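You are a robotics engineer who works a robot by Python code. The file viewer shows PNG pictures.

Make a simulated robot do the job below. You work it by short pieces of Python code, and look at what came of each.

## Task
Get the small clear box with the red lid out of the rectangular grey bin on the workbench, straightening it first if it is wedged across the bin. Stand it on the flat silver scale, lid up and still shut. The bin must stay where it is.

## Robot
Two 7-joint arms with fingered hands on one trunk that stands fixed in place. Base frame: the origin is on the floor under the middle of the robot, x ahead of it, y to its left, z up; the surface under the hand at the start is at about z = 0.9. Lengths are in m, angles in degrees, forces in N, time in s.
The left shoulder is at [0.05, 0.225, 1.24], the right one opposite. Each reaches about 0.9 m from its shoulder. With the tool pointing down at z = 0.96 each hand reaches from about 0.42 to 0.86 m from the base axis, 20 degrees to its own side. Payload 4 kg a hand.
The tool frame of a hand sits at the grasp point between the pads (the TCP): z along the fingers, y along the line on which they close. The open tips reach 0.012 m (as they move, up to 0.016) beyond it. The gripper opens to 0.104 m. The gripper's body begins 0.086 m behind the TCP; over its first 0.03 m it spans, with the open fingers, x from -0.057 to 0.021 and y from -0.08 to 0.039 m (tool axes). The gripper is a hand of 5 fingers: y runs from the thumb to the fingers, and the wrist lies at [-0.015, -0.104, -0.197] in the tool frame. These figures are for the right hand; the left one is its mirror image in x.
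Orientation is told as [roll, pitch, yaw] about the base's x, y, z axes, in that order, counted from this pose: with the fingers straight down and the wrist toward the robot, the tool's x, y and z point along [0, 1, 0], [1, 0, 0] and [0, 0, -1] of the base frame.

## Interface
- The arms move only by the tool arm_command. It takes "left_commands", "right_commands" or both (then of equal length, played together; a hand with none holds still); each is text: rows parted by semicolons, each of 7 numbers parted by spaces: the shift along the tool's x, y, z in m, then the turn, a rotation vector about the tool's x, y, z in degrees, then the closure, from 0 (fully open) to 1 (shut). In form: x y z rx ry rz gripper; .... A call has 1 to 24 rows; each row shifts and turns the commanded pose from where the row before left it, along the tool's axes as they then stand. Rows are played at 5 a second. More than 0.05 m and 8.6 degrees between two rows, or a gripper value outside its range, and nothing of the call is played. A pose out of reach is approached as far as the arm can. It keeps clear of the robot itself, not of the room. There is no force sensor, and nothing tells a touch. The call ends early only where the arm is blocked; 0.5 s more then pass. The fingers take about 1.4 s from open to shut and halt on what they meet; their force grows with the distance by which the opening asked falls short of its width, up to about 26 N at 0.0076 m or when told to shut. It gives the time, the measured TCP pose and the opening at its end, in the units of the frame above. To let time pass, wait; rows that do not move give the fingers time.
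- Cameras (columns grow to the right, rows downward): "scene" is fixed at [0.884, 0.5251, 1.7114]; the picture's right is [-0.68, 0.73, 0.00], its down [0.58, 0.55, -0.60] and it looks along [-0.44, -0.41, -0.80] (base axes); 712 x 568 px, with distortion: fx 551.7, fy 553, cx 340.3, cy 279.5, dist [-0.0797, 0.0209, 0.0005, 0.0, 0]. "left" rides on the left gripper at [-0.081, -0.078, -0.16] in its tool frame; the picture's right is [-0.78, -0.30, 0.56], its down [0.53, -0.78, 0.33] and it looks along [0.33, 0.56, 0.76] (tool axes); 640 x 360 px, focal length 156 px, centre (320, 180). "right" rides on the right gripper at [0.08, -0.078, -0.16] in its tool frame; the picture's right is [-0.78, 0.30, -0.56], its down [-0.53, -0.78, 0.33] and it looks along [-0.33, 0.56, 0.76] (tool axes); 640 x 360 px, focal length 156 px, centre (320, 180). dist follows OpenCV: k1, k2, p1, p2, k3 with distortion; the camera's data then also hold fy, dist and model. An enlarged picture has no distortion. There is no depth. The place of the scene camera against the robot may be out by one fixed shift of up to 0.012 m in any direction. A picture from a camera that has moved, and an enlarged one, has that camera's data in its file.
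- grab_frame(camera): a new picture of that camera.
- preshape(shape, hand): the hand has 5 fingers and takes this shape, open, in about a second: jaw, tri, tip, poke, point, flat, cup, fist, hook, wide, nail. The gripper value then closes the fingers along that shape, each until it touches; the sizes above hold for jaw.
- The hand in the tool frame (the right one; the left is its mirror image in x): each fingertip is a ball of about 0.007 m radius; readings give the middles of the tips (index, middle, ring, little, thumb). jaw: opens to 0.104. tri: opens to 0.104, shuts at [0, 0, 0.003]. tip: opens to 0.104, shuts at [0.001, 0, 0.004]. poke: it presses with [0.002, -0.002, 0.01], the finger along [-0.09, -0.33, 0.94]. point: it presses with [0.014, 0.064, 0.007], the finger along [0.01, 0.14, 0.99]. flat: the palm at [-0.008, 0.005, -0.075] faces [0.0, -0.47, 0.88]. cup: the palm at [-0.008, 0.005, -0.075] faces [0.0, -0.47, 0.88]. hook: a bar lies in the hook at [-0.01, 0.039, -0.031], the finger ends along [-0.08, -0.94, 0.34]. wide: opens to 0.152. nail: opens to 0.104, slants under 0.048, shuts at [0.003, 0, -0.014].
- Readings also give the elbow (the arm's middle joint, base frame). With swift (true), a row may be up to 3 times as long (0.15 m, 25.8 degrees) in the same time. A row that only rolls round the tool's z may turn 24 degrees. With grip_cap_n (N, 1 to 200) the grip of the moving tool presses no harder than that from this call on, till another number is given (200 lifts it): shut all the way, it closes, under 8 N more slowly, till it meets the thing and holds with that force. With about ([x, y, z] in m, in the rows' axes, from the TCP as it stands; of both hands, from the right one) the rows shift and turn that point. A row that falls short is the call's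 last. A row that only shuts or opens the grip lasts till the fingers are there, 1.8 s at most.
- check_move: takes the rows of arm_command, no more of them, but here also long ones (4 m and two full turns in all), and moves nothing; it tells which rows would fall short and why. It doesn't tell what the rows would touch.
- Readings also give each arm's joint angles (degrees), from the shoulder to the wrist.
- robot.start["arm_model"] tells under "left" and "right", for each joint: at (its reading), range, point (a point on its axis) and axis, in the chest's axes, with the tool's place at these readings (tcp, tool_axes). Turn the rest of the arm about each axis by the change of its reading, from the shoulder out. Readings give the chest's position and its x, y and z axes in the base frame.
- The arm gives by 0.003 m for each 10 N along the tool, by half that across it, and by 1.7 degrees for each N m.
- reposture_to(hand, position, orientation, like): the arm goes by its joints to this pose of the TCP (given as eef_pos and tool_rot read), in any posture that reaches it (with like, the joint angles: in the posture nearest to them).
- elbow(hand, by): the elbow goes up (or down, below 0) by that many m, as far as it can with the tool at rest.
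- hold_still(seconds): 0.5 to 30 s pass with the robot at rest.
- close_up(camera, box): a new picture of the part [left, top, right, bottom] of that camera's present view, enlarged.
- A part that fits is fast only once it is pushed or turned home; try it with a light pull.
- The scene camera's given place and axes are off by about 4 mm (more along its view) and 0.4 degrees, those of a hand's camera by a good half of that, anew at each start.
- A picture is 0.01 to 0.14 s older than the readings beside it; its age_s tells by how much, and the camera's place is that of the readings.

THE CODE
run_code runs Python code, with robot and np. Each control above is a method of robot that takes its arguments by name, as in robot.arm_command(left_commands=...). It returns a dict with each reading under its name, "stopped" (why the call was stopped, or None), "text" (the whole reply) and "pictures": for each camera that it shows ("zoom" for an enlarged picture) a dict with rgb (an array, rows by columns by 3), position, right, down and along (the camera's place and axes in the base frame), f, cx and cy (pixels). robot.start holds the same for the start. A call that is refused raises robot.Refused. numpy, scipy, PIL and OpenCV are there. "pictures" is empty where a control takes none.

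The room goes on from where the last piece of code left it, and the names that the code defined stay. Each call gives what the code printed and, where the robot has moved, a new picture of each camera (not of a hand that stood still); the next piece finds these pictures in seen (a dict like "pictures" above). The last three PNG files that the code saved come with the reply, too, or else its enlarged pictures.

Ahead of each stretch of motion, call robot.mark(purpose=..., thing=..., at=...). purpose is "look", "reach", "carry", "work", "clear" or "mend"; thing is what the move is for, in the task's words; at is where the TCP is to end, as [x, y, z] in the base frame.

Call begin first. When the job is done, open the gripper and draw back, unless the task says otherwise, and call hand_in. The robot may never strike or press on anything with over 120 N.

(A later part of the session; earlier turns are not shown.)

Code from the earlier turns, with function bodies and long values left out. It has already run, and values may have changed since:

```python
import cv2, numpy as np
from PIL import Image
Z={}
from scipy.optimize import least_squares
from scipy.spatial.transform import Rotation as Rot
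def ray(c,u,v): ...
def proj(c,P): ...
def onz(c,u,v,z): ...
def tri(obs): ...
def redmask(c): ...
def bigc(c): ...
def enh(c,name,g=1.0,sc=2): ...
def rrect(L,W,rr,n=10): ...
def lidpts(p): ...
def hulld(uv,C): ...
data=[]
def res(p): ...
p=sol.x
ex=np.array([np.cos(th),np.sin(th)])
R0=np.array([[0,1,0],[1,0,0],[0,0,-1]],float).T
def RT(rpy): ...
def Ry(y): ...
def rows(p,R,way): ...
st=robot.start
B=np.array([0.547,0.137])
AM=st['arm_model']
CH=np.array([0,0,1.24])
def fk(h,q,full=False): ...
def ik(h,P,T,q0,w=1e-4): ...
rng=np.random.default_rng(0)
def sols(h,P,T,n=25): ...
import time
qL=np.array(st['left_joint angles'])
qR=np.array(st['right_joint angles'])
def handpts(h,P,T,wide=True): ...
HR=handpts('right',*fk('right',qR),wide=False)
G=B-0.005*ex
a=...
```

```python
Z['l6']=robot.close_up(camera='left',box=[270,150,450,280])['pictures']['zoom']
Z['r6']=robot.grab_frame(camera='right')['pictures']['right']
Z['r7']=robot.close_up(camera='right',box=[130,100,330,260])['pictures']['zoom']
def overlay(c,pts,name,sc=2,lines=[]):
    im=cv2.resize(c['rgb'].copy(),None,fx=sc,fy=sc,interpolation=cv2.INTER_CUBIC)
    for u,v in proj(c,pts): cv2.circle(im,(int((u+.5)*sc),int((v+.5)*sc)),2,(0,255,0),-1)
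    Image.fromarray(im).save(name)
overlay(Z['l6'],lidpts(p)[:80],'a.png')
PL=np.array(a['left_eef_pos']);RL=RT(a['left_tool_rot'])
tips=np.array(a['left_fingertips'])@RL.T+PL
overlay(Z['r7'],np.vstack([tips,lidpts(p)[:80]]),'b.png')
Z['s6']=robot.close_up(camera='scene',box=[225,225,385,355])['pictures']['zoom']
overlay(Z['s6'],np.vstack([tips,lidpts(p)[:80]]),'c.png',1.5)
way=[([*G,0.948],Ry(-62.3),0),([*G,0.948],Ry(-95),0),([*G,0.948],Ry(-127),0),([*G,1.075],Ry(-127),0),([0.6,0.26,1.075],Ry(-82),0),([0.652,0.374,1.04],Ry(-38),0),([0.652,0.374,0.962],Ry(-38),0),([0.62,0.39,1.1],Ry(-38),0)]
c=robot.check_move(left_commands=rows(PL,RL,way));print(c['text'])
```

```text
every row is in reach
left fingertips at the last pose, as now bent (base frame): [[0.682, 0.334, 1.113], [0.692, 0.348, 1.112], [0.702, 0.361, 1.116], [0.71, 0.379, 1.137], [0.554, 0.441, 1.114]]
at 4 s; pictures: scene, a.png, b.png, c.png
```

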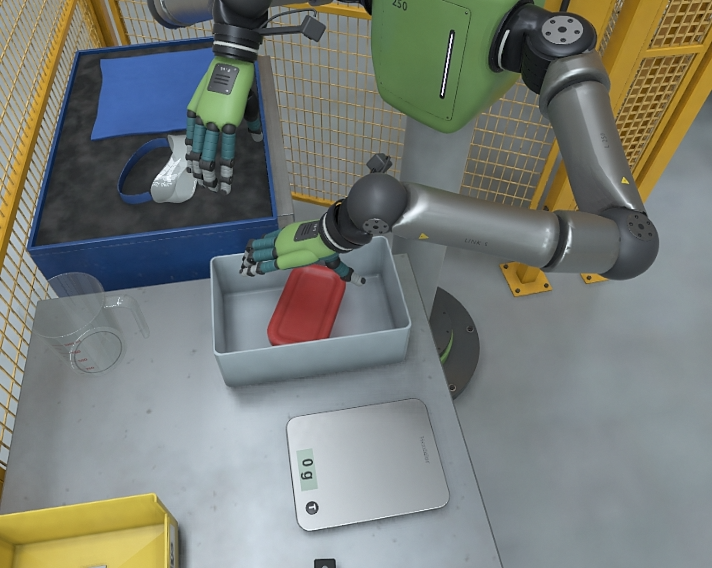

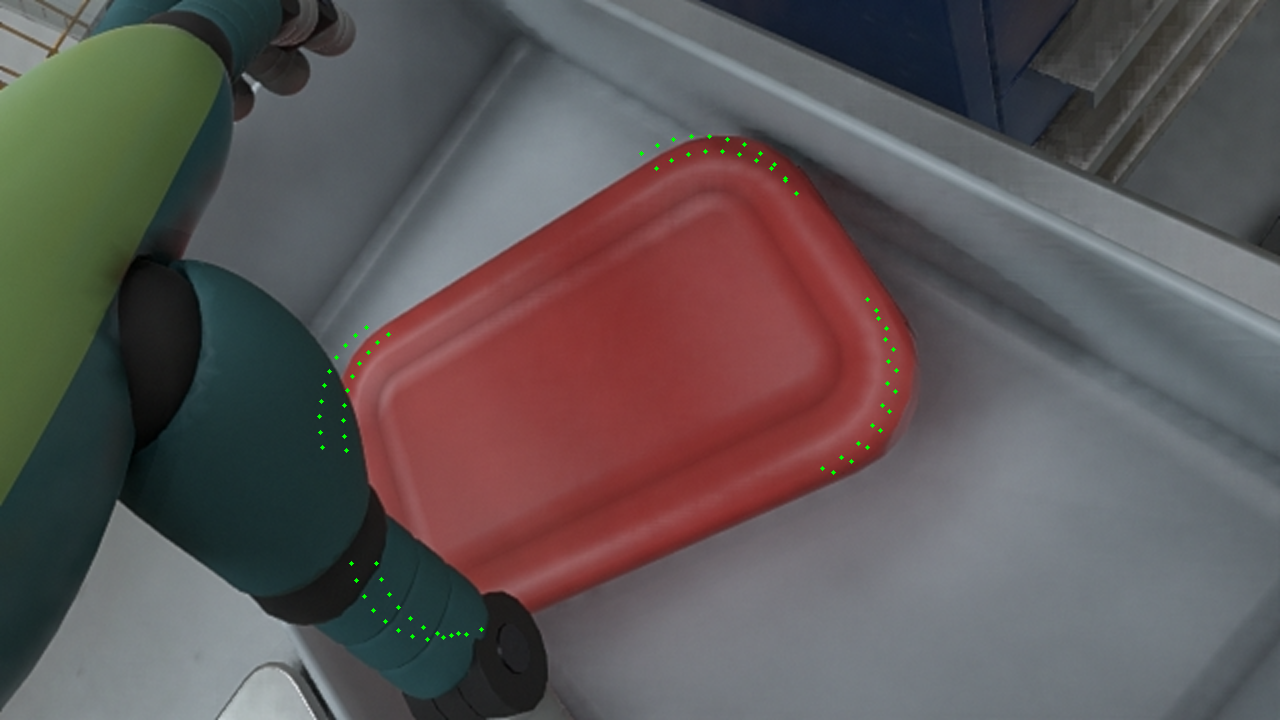

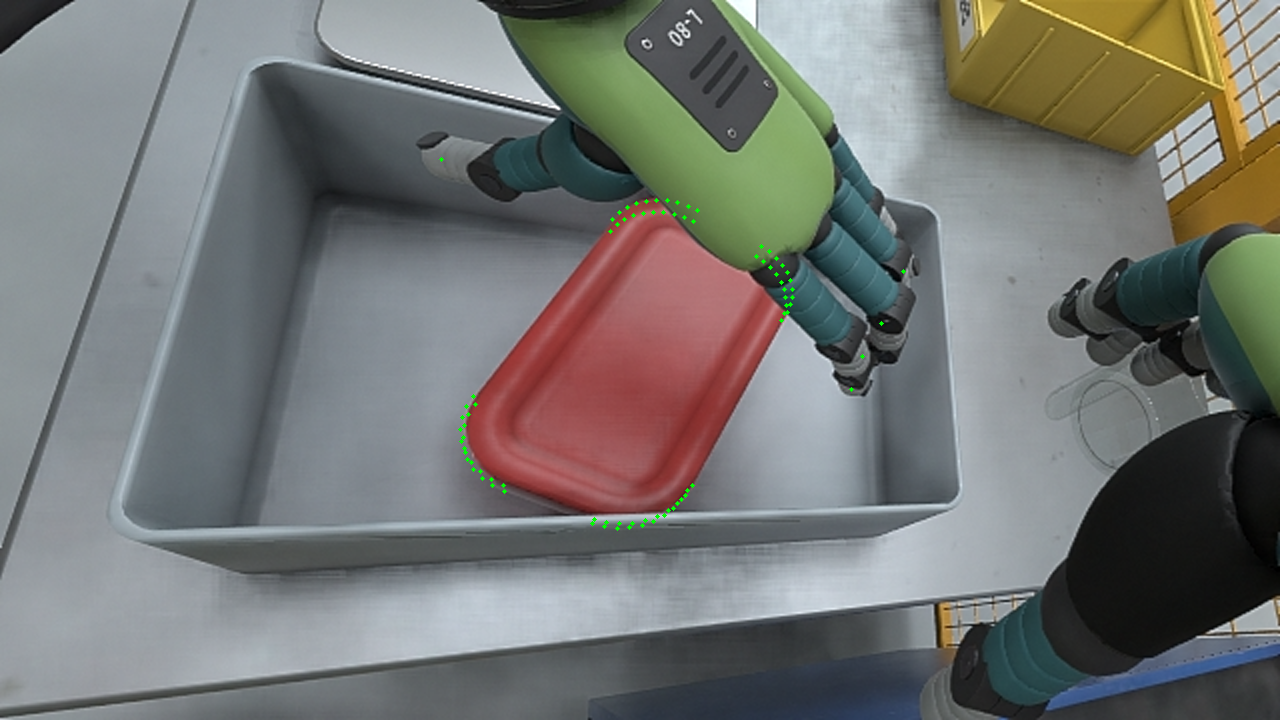

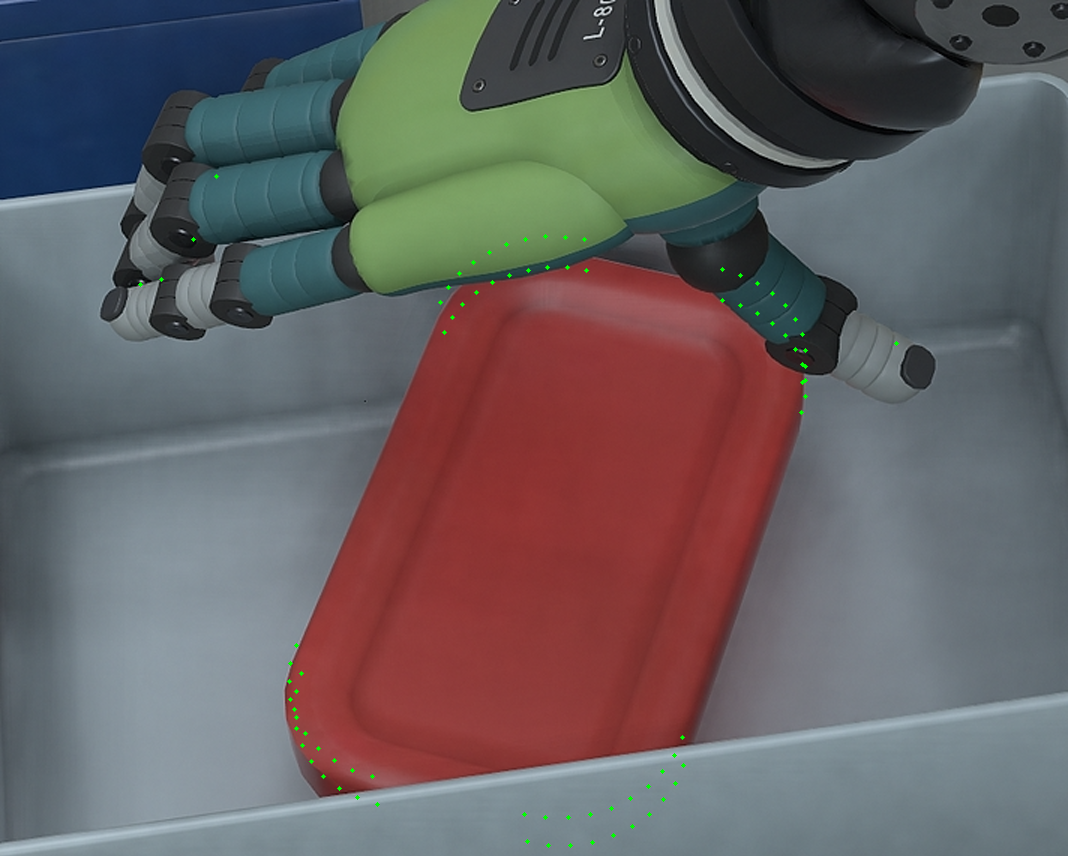

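```python
PR=np.array(a['right_eef_pos']);RR=RT(a['right_tool_rot'])
def rectify(c,P,R,x0,name,ys=(-0.11,0.11),zs=(-0.12,0.03),ppm=5000,tips=None):
    Y,Zz=np.meshgrid(np.arange(ys[0],ys[1],1/ppm),np.arange(zs[0],zs[1],1/ppm))
    Q=np.stack([np.full(Y.size,x0),Y.ravel(),Zz.ravel()],1)@R.T+P
    uv=proj(c,Q).astype(np.float32).reshape(*Y.shape,2)
    im=cv2.remap(c['rgb'],uv[...,0],uv[...,1],cv2.INTER_CUBIC)
    for y in np.arange(-0.1,0.101,0.01):
        u=int((y-ys[0])*ppm);cv2.line(im,(u,0),(u,im.shape[0]),(255,255,0) if abs(abs(y)-0.05)<1e-6 else (120,120,120),1);cv2.putText(im,f'{y*1000:.0f}',(u,12),0,0.4,(255,0,0))
    for z in np.arange(-0.11,0.021,0.01):
        v=int((z-zs[0])*ppm);cv2.line(im,(0,v),(im.shape[1],v),(255,255,0) if abs(z)<1e-6 else (120,120,120),1);cv2.putText(im,f'{z*1000:.0f}',(0,v),0,0.4,(255,0,0))
    if tips is not None:
        for t in tips: cv2.circle(im,(int((t[1]-ys[0])*ppm),int((t[2]-zs[0])*ppm)),int(0.007*ppm),(0,255,0),1)
    Image.fromarray(im).save(name)
Z['rt']=robot.close_up(camera='right',box=[270,130,430,280])['pictures']['zoom']
rectify(Z['rt'],PR,RR,0.002,'a.png',tips=[a['right_fingertips'][i] for i in (0,4)])
Z['lt']=robot.close_up(camera='left',box=[240,130,400,320])['pictures']['zoom']
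rectify(Z['lt'],PL,RL,-0.002,'b.png',tips=[a['left_fingertips'][i] for i in (0,4)])
# refit box with near left view
C=bigc(Z['l6'])[::4]
m=~((C[:,0]<285)&(C[:,1]>185)); C=C[m]
def res2(q):
    pp=p.copy();pp[:3]=q[:3];pp[6:8]+=q[3]
    return np.r_[(hulld(proj(Z['l6'],lidpts(pp)),C)+0.5)*0.3,q[3]/0.003]
s2_=least_squares(res2,np.r_[p[:3],0],x_scale=0.01,loss='soft_l1');print(s2_.x[:2].round(4),np.degrees(s2_.x[2]),s2_.x[3],np.std(s2_.fun))
print('box in tool',(RL.T@(np.r_[s2_.x[:2],0.965]-PL))*1000,(RL.T@(np.r_[p[:2],0.965]-PL))*1000)
```

```text
[0.542 0.136] 27.649719331307963 -0.00315822206582019 0.24394388570348302
box in tool [-0.036 -0.774 80.6  ] [ 4.776  0.748 80.608]
at 4 s; pictures: a.png, b.png
```

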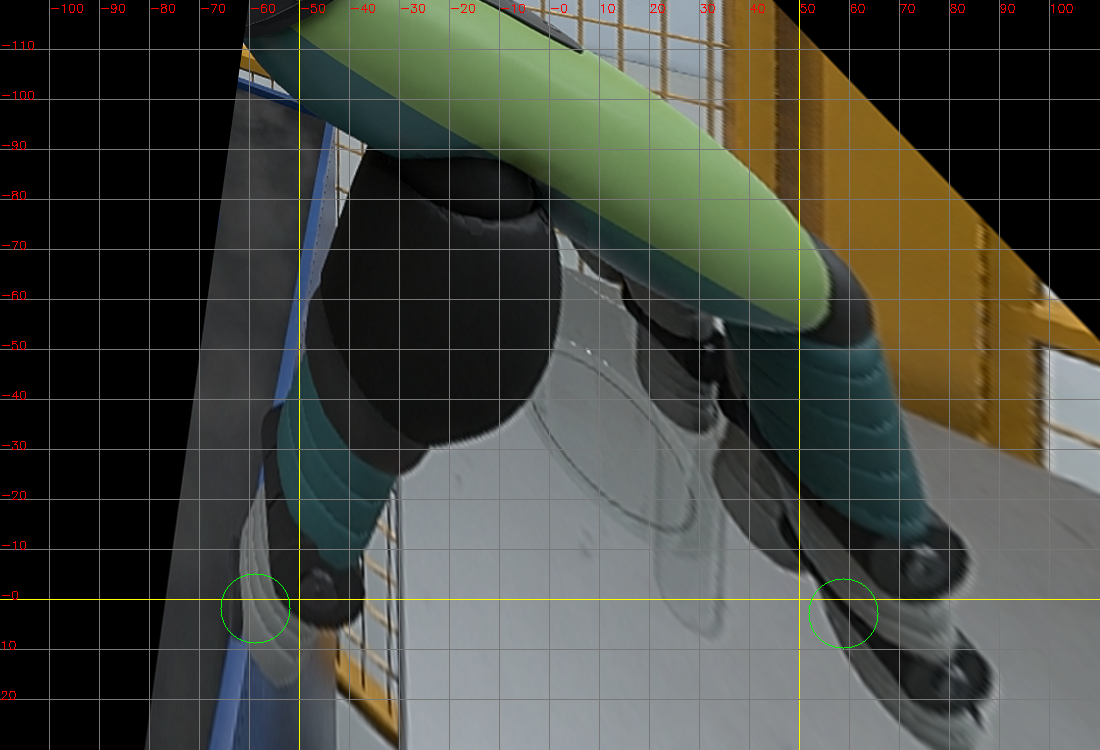

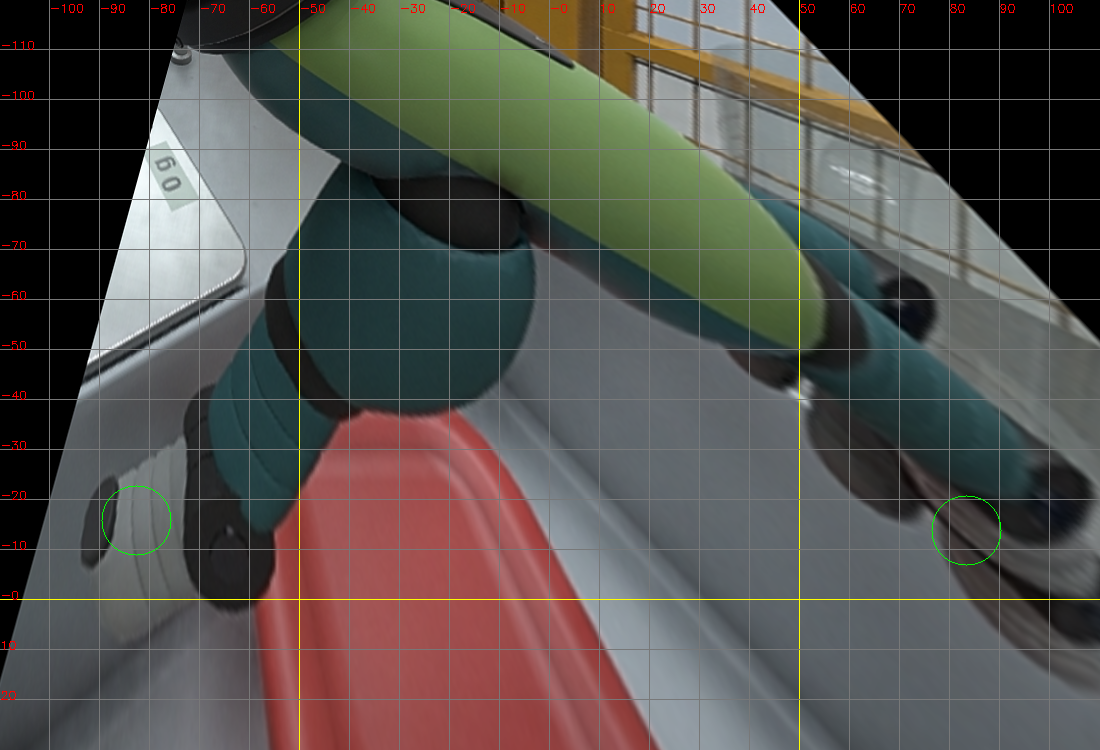

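```python
def ease(n): 
    t=np.arange(1,n+1)/n; return 0.5-0.5*np.cos(np.pi*t)
def state(a): return np.array(a['left_eef_pos']),RT(a['left_tool_rot'])
def brief(a):
    for k in ['t','stopped','left_eef_pos','left_tool_rot','left_opening','left_fingertips','left_joint angles','left_elbow']: print(k,a[k])
G=np.array([0.5422,0.1348])
robot.mark(purpose='reach',thing='small clear box with the red lid',at=[G[0],G[1],0.958])
T=np.r_[G,0.958]
way=[(PL+(T-PL)*s_,Ry(-62.35),0.2*min(1,s_*1.5)) for s_ in ease(6)]
a=robot.arm_command(left_commands=rows(PL,RL,way));brief(a)
PL,RL=state(a)
Z['l7']=robot.close_up(camera='left',box=[250,100,490,320])['pictures']['zoom']
Z['r8']=robot.close_up(camera='right',box=[160,120,310,230])['pictures']['zoom']
Z['s8']=robot.close_up(camera='scene',box=[235,245,385,365])['pictures']['zoom']
```

```text
t 5.5
stopped None
left_eef_pos [0.5429, 0.1347, 0.958]
left_tool_rot [0.1, -0.1, -62.2]
left_opening 0.1224
left_fingertips [[-0.0063, 0.0661, -0.0021], [0.0105, 0.067, -0.0008], [0.0272, 0.0693, -0.0058], [0.0428, 0.065, -0.0249], [-0.0001, -0.0658, -0.0031]]
left_joint angles [64.9, 47.8, -70.4, 100.6, 82.9, -57.4, -15.4]
left_elbow [0.2786, 0.4689, 1.1374]
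at 5 s; pictures: scene, left, 027_zoom.png, 028_zoom.png, 029_zoom.png
```

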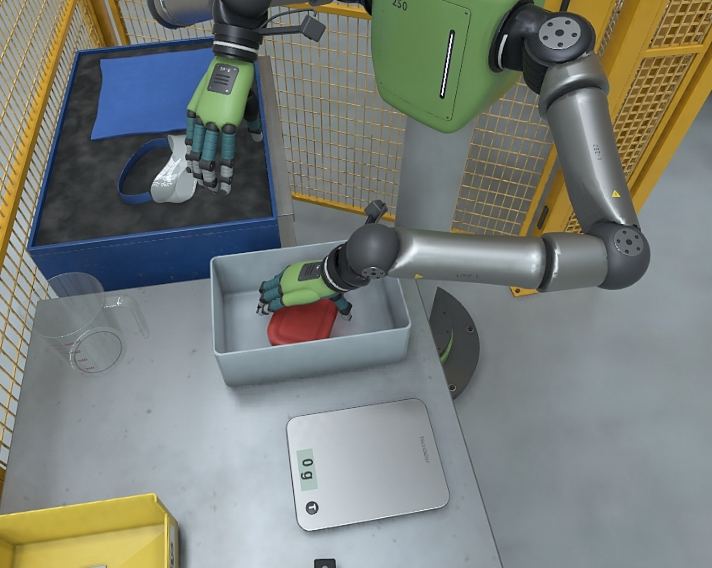

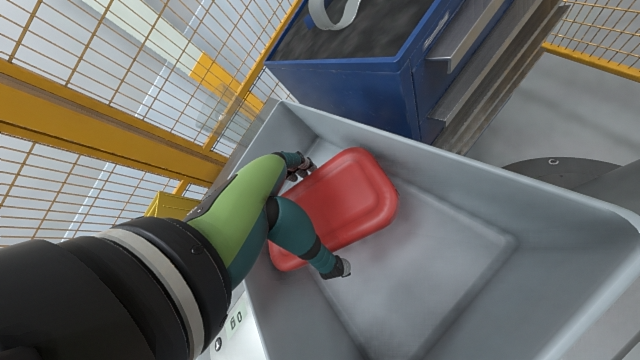

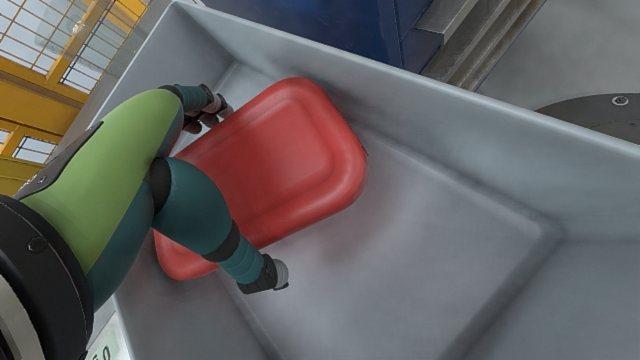

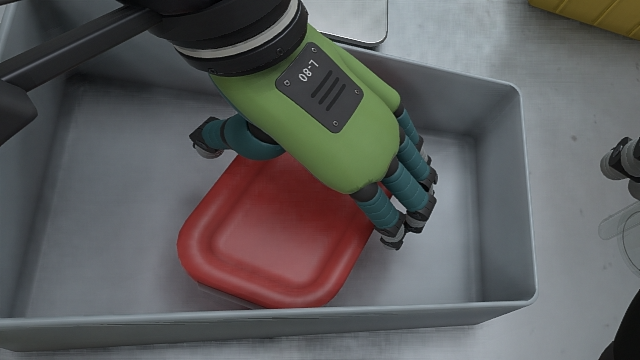

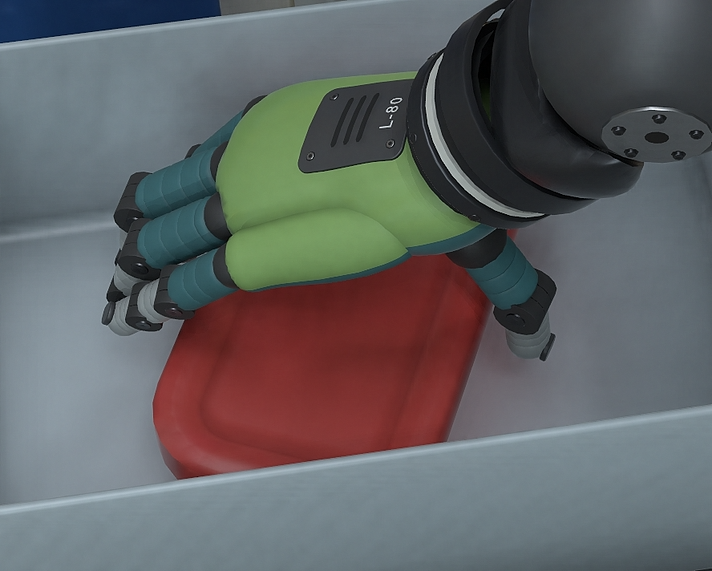

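```python
a=robot.arm_command(left_commands='0 0 0 0 0 0 1');brief(a)
PL,RL=state(a)
Z['l9']=robot.close_up(camera='left',box=[250,120,440,300])['pictures']['zoom']
Z['r9']=robot.close_up(camera='right',box=[160,120,310,230])['pictures']['zoom']
Z['s9']=robot.close_up(camera='scene',box=[235,245,385,365])['pictures']['zoom']
```

```text
t 6.8
stopped None
left_eef_pos [0.5424, 0.1354, 0.959]
left_tool_rot [0.1, 0.0, -62.2]
left_opening 0.1027
left_fingertips [[-0.0059, 0.0602, 0.0022], [0.0105, 0.0562, 0.0034], [0.027, 0.0548, -0.0005], [0.0429, 0.0542, -0.0179], [-0.0004, -0.0591, 0.0024]]
left_joint angles [65.0, 47.8, -70.4, 100.6, 83.0, -57.7, -15.4]
left_elbow [0.2761, 0.4733, 1.1419]
at 7 s; pictures: scene, left, 032_zoom.png, 033_zoom.png, 034_zoom.png
```

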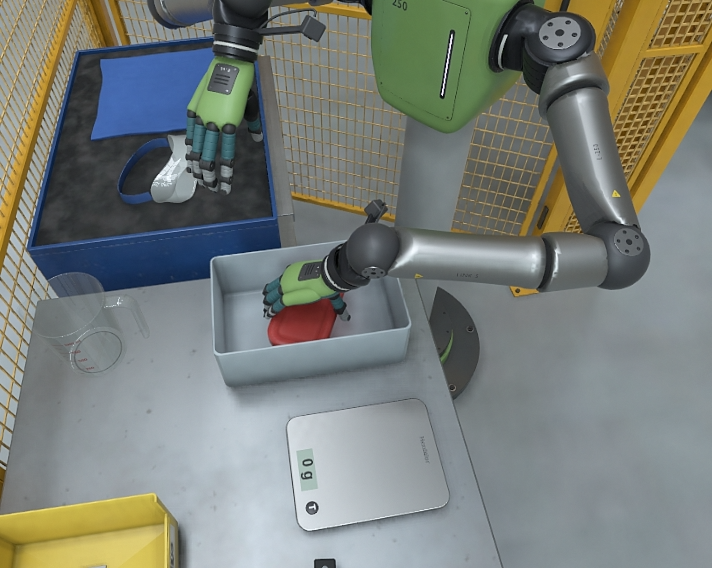

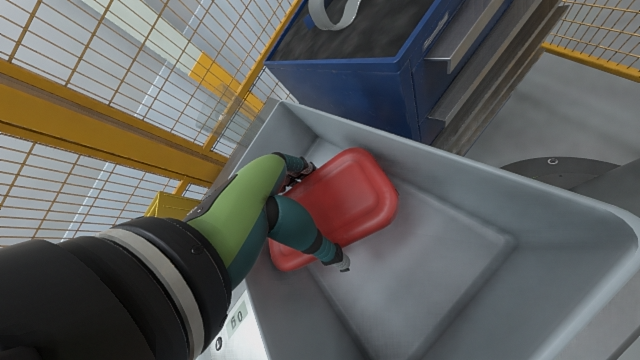

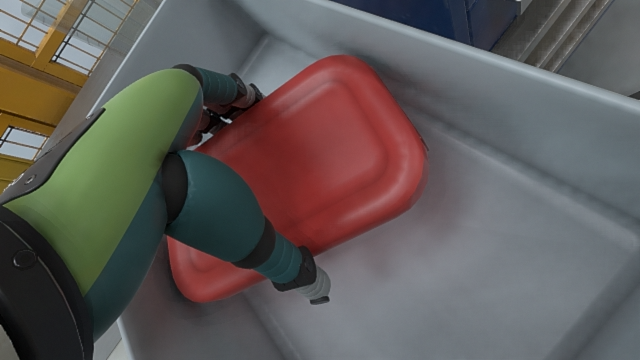

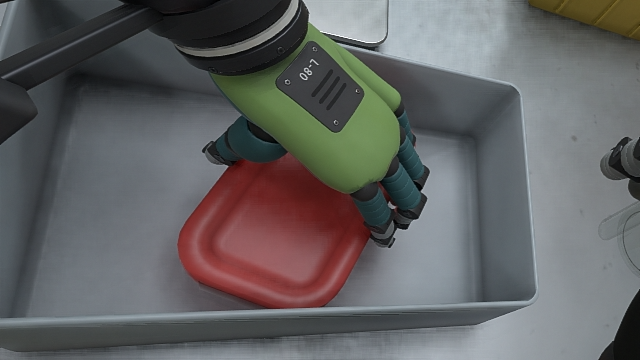

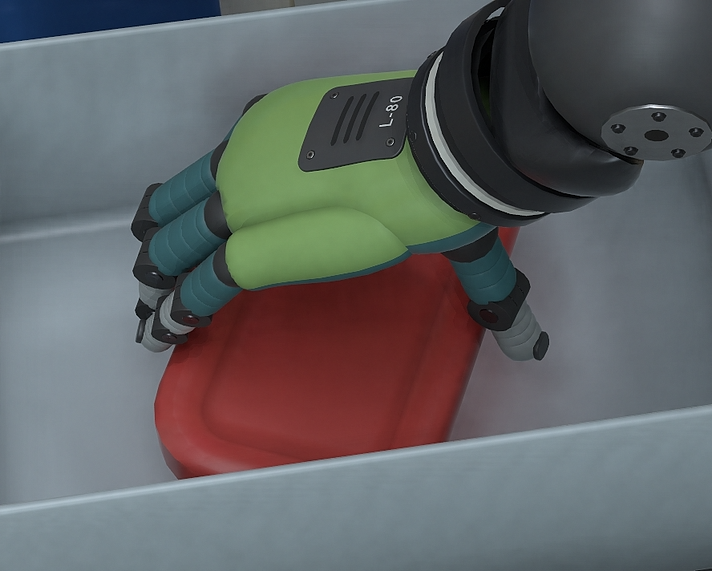

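```python
Z['lA']=robot.close_up(camera='left',box=[295,225,385,285])['pictures']['zoom']
Z['lB']=robot.close_up(camera='left',box=[265,140,345,200])['pictures']['zoom']
Z['sA']=robot.close_up(camera='scene',box=[255,275,365,345])['pictures']['zoom']
enh(Z['lA'],'a.png',0.7,1.5);enh(Z['lB'],'b.png',0.7,1.5);enh(Z['sA'],'c.png',0.7,1.5)
# joint fit of lid height from the left camera's three views, one mount error
def cont(k,excl):
    C=bigc(Z[k])[::3]; h=cv2.convexHull(bigc(Z[k]).astype(np.float32))
    keep=np.array([abs(cv2.pointPolygonTest(h,(float(u),float(v)),True))<0.9 for u,v in C])
    return C[keep&~excl(C)]
D2=[('l3',cont('l3',lambda C:C[:,0]<0),RT(st['left_tool_rot'])),('l6',cont('l6',lambda C:(C[:,0]<285)&(C[:,1]>185)),Ry(-62.4)),('l7',cont('l7',lambda C:(C[:,0]<235)&(C[:,1]<232)),Ry(-62.3))]
def res3(q):
    out=[]
    for k,C,Rt in D2:
        c=dict(Z[k]);dR=Rot.from_rotvec(Rt@q[11:14]).as_matrix()
        c['position']=c['position']+Rt@q[8:11]
        for n in('right','down','along'): c[n]=dR@c[n]
        out.append((hulld(proj(c,lidpts(q)),C)+0.5)*0.3)
    for i,(c,C) in enumerate(data[:2]):
        out.append((hulld(proj(c,lidpts(q)-q[14+3*i:17+3*i]),C)+0.5)*0.2)
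    out+= [q[8:11]/0.0025,q[11:14]/0.004,q[14:17]/0.007,q[17:20]/0.003]
    return np.concatenate(out)
s3_=least_squares(res3,np.r_[p[:8],np.zeros(12)],x_scale=0.01,loss='soft_l1');q=s3_.x
np.set_printoptions(precision=4);print(q[:2],np.degrees(q[2]),q[3:8],q[8:],np.std(s3_.fun))
```

```text
[0.5432 0.1382] 27.525923669482008 [0.1701 0.0978 0.0304 0.9547 0.9699] [-0.0002 -0.004   0.0006 -0.0092  0.0073 -0.0016 -0.0033  0.0034  0.0059 -0.007   0.0003  0.    ] 0.47918376141792396
at 7 s; pictures: a.png, b.png, c.png
```

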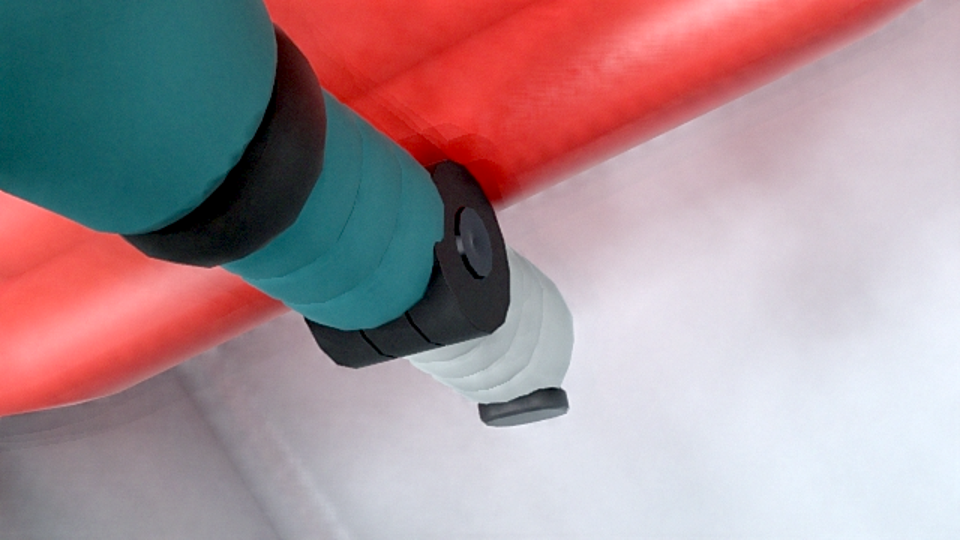

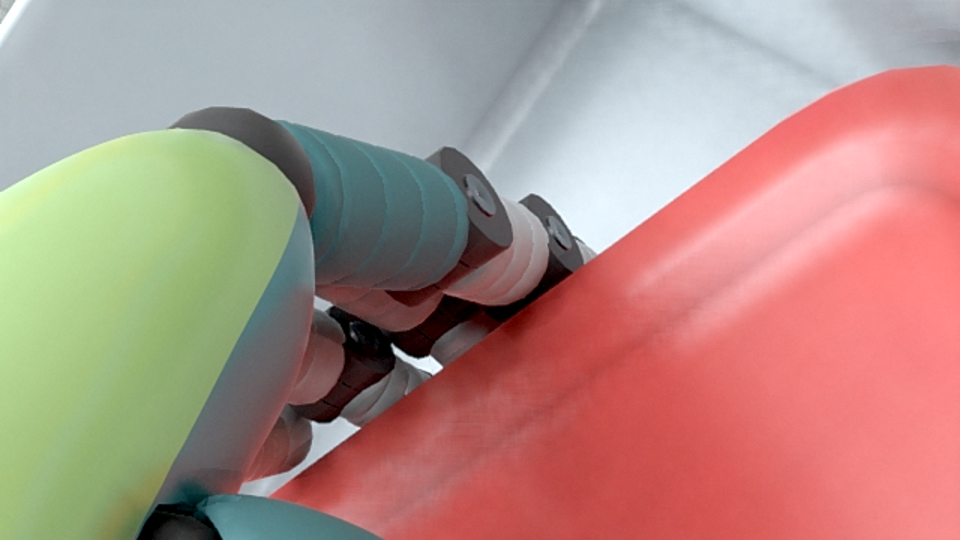

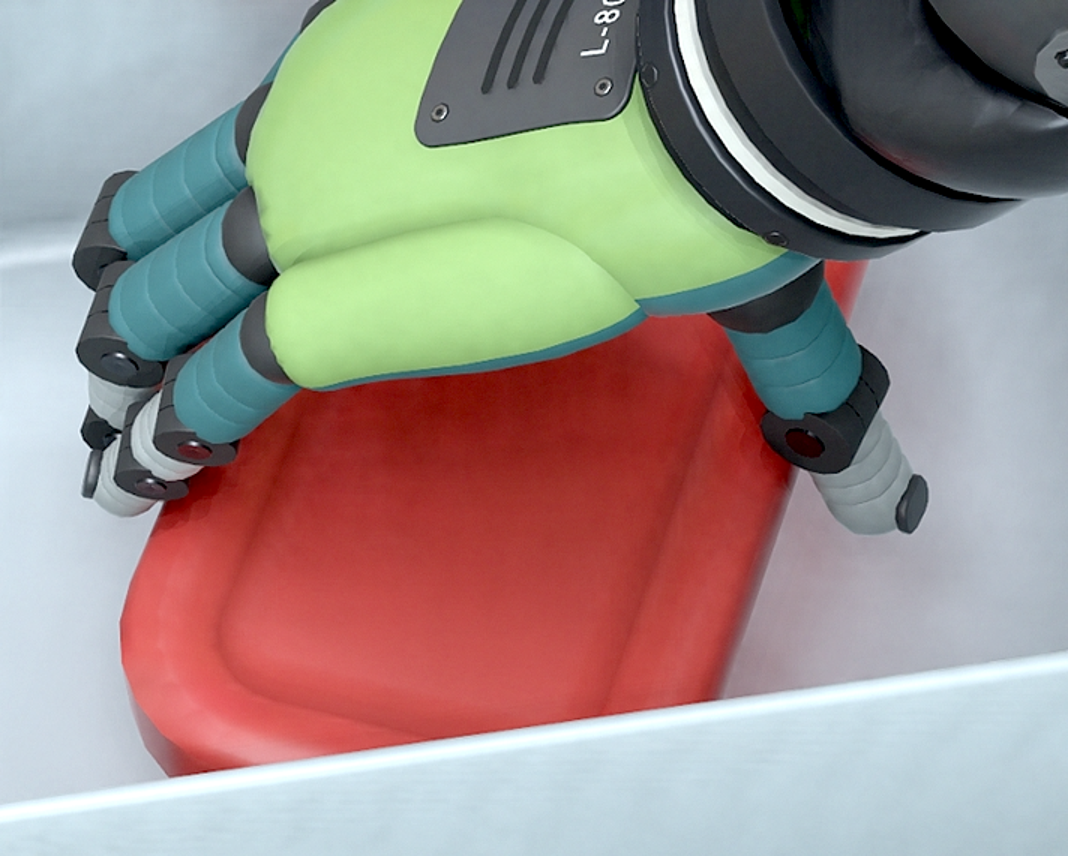

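```python
def onx(c,u,v,x0,off=np.zeros(3)):
    o,d=ray(c,u,v);o=RL.T@(o+off-PL);d=RL.T@d
    return (o+d*(x0-o[0])/d[0])*1000
for x0 in (0.009,0.011,0.013):
    print('thumb IP left cam',onx(Z['lA'],475/1.5,242/1.5,-x0),' scene',onx(Z['sA'],804/1.5,441/1.5,x0,q[14:17]))
print('thumb tip px',proj(Z['lA'],PL+RL@np.array(a['left_fingertips'][4]))*1.5,proj(Z['sA'],PL+RL@np.array(a['left_fingertips'][4])-q[14:17])*1.5)
for x0 in (0.013,0.015):
    print('index DIP',onx(Z['lB'],558/1.5,232/1.5,-x0),'PIP',onx(Z['lB'],481/1.5,194/1.5,-x0))
print('box in tool',RL.T@(np.r_[q[:2],q[7]]-PL)*1000)
```

```text
thumb IP left cam [ -9.     -53.1148 -12.92  ]  scene [  9.     -55.5856 -19.8297]
thumb IP left cam [-11.     -53.781  -17.0084]  scene [ 11.     -56.1516 -22.9364]
thumb IP left cam [-13.     -54.4472 -21.0967]  scene [ 13.     -56.7175 -26.043 ]
thumb tip px [[494.7345 323.4894]] [[838.9938 473.9344]]
index DIP [-13.      59.3523  -6.4068] PIP [-13.      55.508  -26.5402]
index DIP [-15.      55.2787 -10.9349] PIP [-15.      51.5496 -30.4656]
box in tool [  2.0577  -2.055  -10.9241]
at 7 s; pictures: none, as the robot has not moved
```

```python
BC=np.array([0.5445,0.1375])
def turned(P,deg,c=BC):
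    Rz=Rot.from_euler('z',deg,degrees=True).as_matrix();c3=np.r_[c,0]
    return c3+Rz@(P-c3),Rz
way=[]
for s_ in ease(14):
    Pn,Rz=turned(PL,-64.7*s_);way.append((Pn+[0,0,0.001*s_],Rz@RL,1))
robot.mark(purpose='work',thing='small clear box with the red lid (straighten it in the bin)',at=[float(x) for x in way[-1][0]])
a=robot.arm_command(left_commands=rows(PL,RL,way));brief(a)
PL,RL=state(a)
Z['lC']=robot.close_up(camera='left',box=[250,120,440,300])['pictures']['zoom']
Z['rC']=robot.close_up(camera='right',box=[100,95,320,240])['pictures']['zoom']
Z['sC']=robot.close_up(camera='scene',box=[195,220,425,400])['pictures']['zoom']
```

```text
t 10.1
stopped None
left_eef_pos [0.5415, 0.1382, 0.96]
left_tool_rot [0.2, -0.1, -126.9]
left_opening 0.0994
left_fingertips [[-0.0059, 0.0602, 0.0022], [0.0106, 0.0554, 0.0048], [0.0282, 0.0546, 0.0004], [0.0423, 0.0589, -0.0205], [-0.0001, -0.0581, 0.002]]
left_joint angles [69.8, 32.0, -69.1, 72.5, 108.0, -93.1, -87.9]
left_elbow [0.3409, 0.3946, 1.1417]
at 10 s; pictures: scene, left, 040_zoom.png, 041_zoom.png, 042_zoom.png
```

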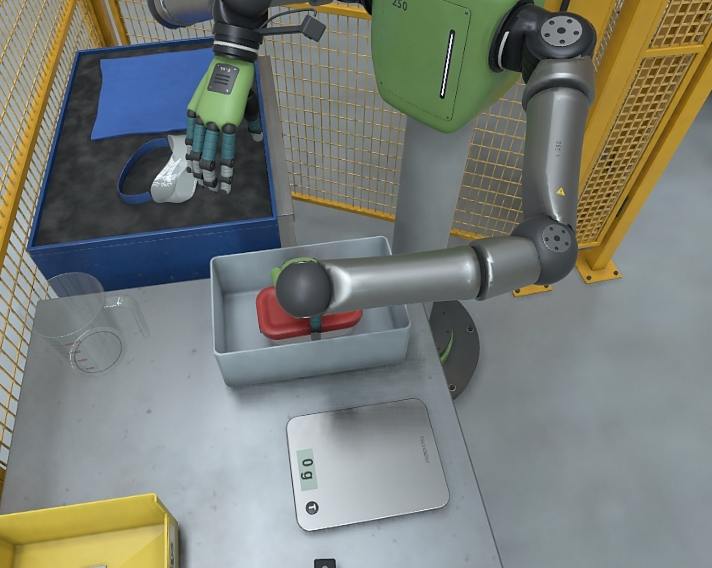

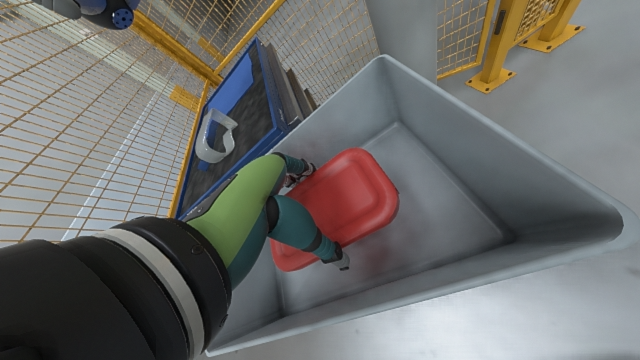

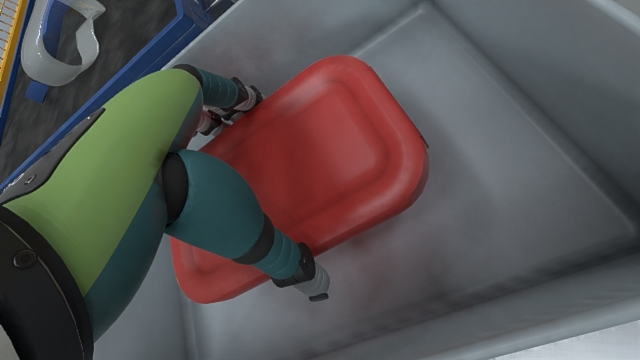

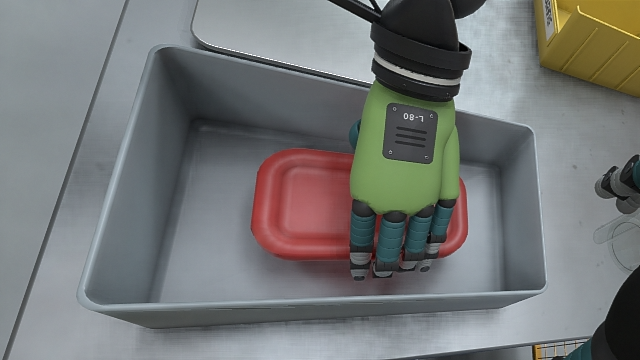

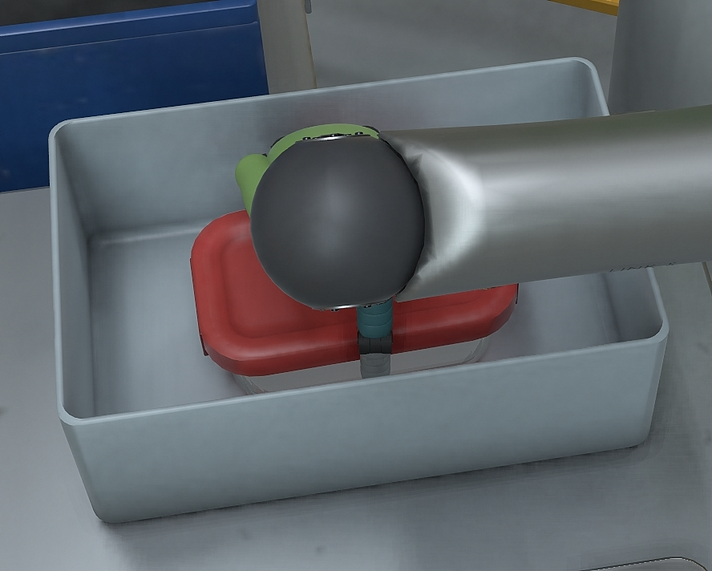

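```python
robot.mark(purpose='carry',thing='small clear box with the red lid',at=[0.652,0.372,0.975])
way=[(PL+[0,0,dz],RL,1) for dz in (0.003,0.009,0.017,0.025)]
a=robot.arm_command(left_commands=rows(PL,RL,way));brief(a)
PL,RL=state(a)
Z['lD']=robot.close_up(camera='left',box=[250,120,440,300])['pictures']['zoom']
Z['rD']=robot.close_up(camera='right',box=[100,95,320,240])['pictures']['zoom']
Z['sD']=robot.close_up(camera='scene',box=[245,265,375,365])['pictures']['zoom']
```

```text
t 11.4
stopped None
left_eef_pos [0.541, 0.1378, 0.9836]
left_tool_rot [0.1, -0.4, -126.9]
left_opening 0.0982
left_fingertips [[-0.0058, 0.0576, 0.0028], [0.0106, 0.0554, 0.0048], [0.0268, 0.0544, 0.0012], [0.0423, 0.0589, -0.0205], [0.0013, -0.0545, 0.0032]]
left_joint angles [71.4, 32.2, -68.0, 73.3, 108.9, -94.9, -86.1]
left_elbow [0.3434, 0.3964, 1.1477]
at 11 s; pictures: scene, left, 045_zoom.png, 046_zoom.png, 047_zoom.png
```

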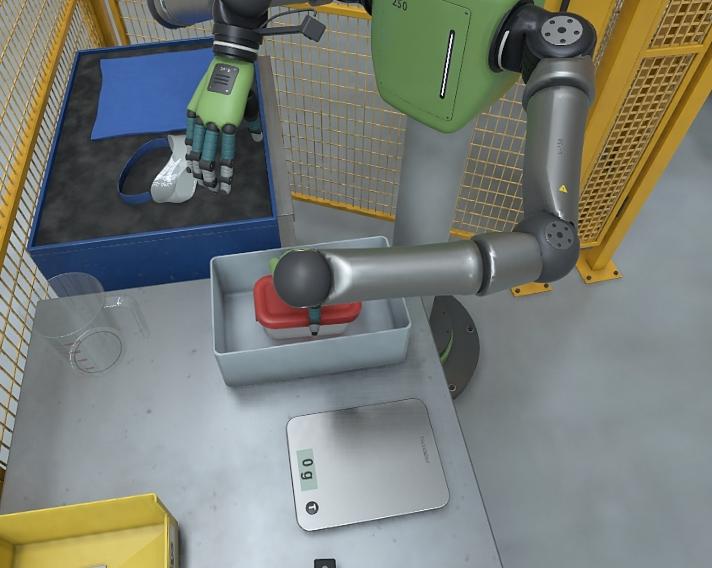

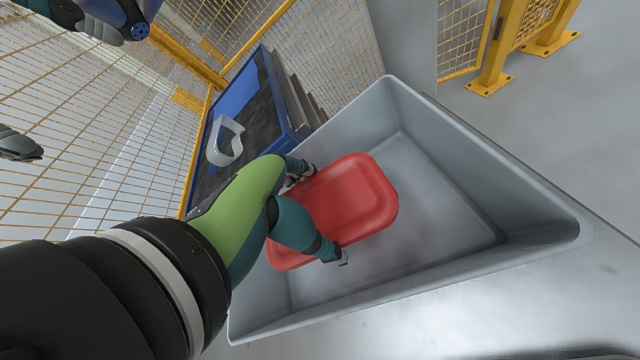

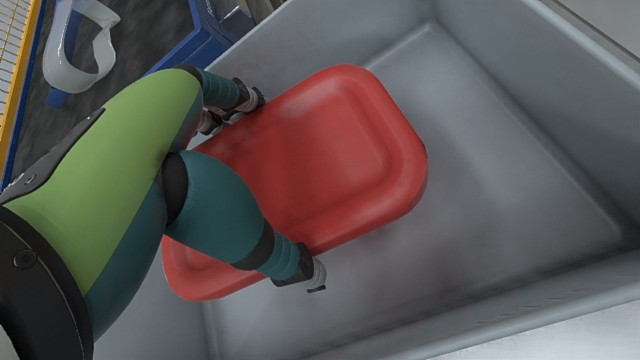

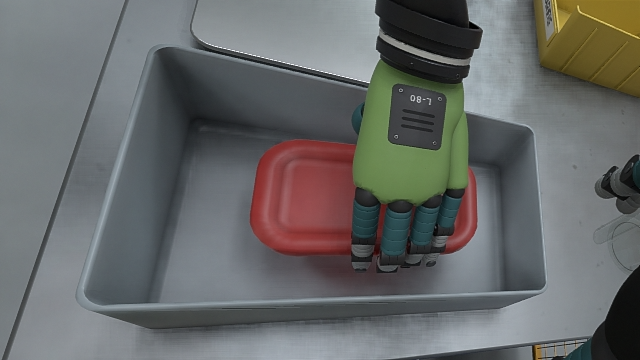

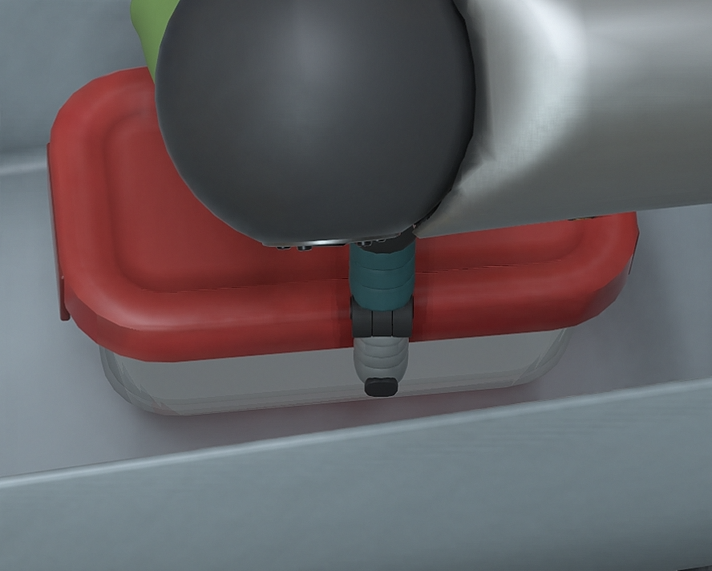

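```python
Lm,Wm,rm,hm=q[3],q[4],q[5],q[7]-q[6]
LID=lidpts([0,0,0,Lm,Wm,rm,-hm,0])
def corr(k,Rt=None):
    c=dict(Z[k])
    if k[0]=='l':
        dR=Rot.from_rotvec(Rt@q[11:14]).as_matrix();c['position']=c['position']+Rt@q[8:11]
        for n in('right','down','along'): c[n]=dR@c[n]
    elif k[0]=='s': c['position']=c['position']+q[14:17]
    else: c['position']=c['position']+q[17:20]
    return c
def free_edge(k):
    c=Z[k];im=c['rgb'].astype(float)
    cs=[x[:,0,:] for x in redmask(c) if cv2.contourArea(x)>300]
    C=np.vstack(cs).astype(np.float32);h=cv2.convexHull(C)
    keep=np.array([abs(cv2.pointPolygonTest(h,(float(u),float(v)),True))<0.9 for u,v in C])
    C=C[keep].astype(float)
    return C[(C[:,0]>2)&(C[:,1]>2)&(C[:,0]<im.shape[1]-3)&(C[:,1]<im.shape[0]-3)][::2]
def fitpose(keys,Rt,x0,show=True):
    Ds=[(corr(k,Rt),free_edge(k)) for k in keys]
    def M(x): return LID@Rot.from_euler('xyz',x[3:6],degrees=True).as_matrix().T+x[:3]
    def f(x): return np.concatenate([(hulld(proj(c,M(x)),C)+0.5)*(0.5 if c['f']>2000 else 1) for c,C in Ds])
    s=least_squares(f,x0,x_scale=[.001]*3+[1]*3,loss='soft_l1')
    s=least_squares(f,s.x,x_scale=[.001]*3+[1]*3,loss='cauchy')
    if show:
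        for (c,C),n in zip(Ds,'abc'): overlay(c,M(s.x),n+'.png',1.5)
    return s.x,np.median(abs(s.fun))
x1,e=fitpose(['lC','rC','sC'],Ry(-126.9),np.r_[0.544,0.137,0.97,0,0,-37],False);print('before lift',x1,e)
x2,e=fitpose(['lD','rD','sD'],RL,np.r_[0.544,0.137,0.99,0,0,-37]);print('after',x2,e)
```

```text
before lift [  0.5423   0.1396   0.9703  -0.5367  -2.5453 -34.2124] 0.9574215821811549
after [  0.5413   0.1382   0.9916  -0.6725  -7.0691 -36.5636] 0.6105061990633693
at 11 s; pictures: a.png, b.png, c.png
```

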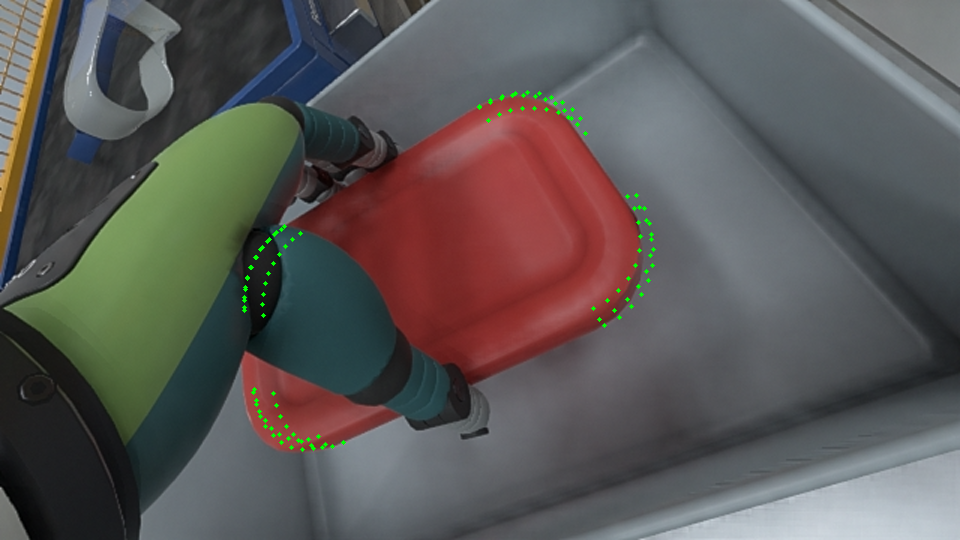

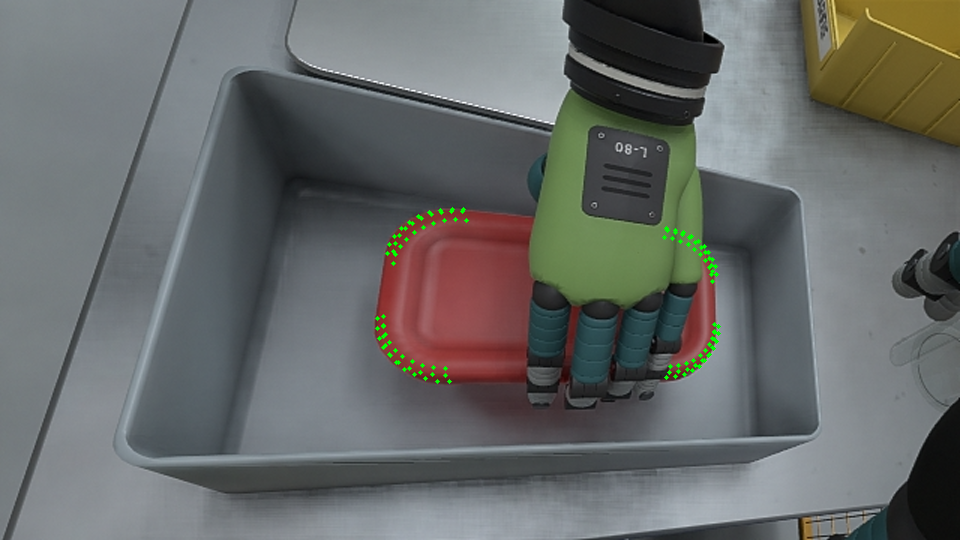

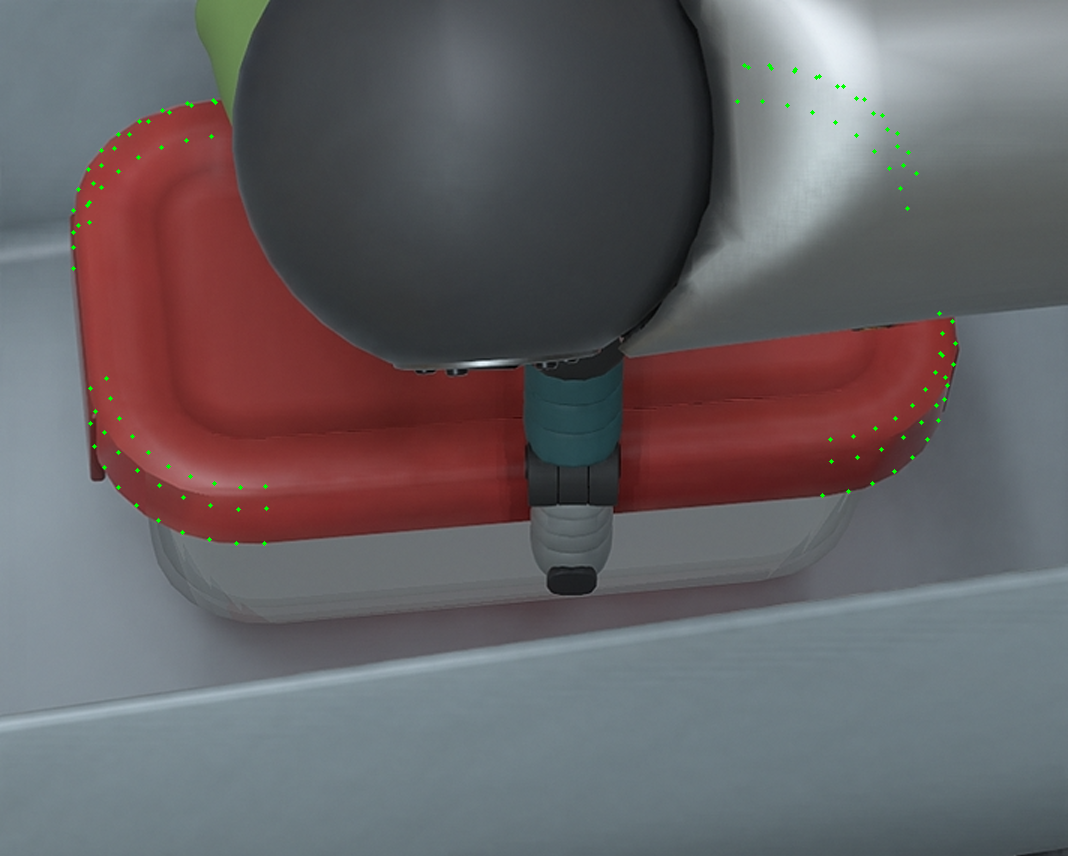

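```python
import time
time.sleep(1.0)
g=robot.close_up(camera='left',box=[250,120,440,300]);Z['lE']=g['pictures']['zoom'];print(g['text'])
Z['sE']=robot.close_up(camera='scene',box=[245,265,375,365])['pictures']['zoom']
for k1,k2 in (('lD','lE'),('sD','sE')):
    C1,C2=free_edge(k1),free_edge(k2)
    d=hulld(C1,C2);print(k1,np.percentile(d,[5,50,95]))
x3,e=fitpose(['lE'],RL,x2,False);print(x3,e)
x4,e=fitpose(['rD','sE'],RL,x2,False);print(x4,e)
x4,e=fitpose(['l9'],Ry(-62.2),np.r_[0.544,0.137,0.97,0,0,27.6],False);print('closed',x4,e)
x4,e=fitpose(['lC'],Ry(-126.9),x1,False);print('turned',x4,e)
```

```text
2.00 times; it has an f, cx and cy of its own
lD [-0.7442 -0.2455  0.1035]
sD [-0.7978 -0.3162  0.2425]
[  0.5446   0.136    0.9941   0.2472  -6.3906 -37.1305] 0.28629059221896114
[  0.5408   0.1378   0.9909  -1.1841  -5.8613 -37.2919] 0.39423921733350653
closed [ 0.5446  0.1388  0.9716 -0.6179 -0.9927 27.8863] 0.24600269933341679
turned [  0.5453   0.1386   0.9709  -0.9943  -0.236  -35.8822] 0.31226471509515363
at 11 s; pictures: 049_zoom.png, 050_zoom.png
```

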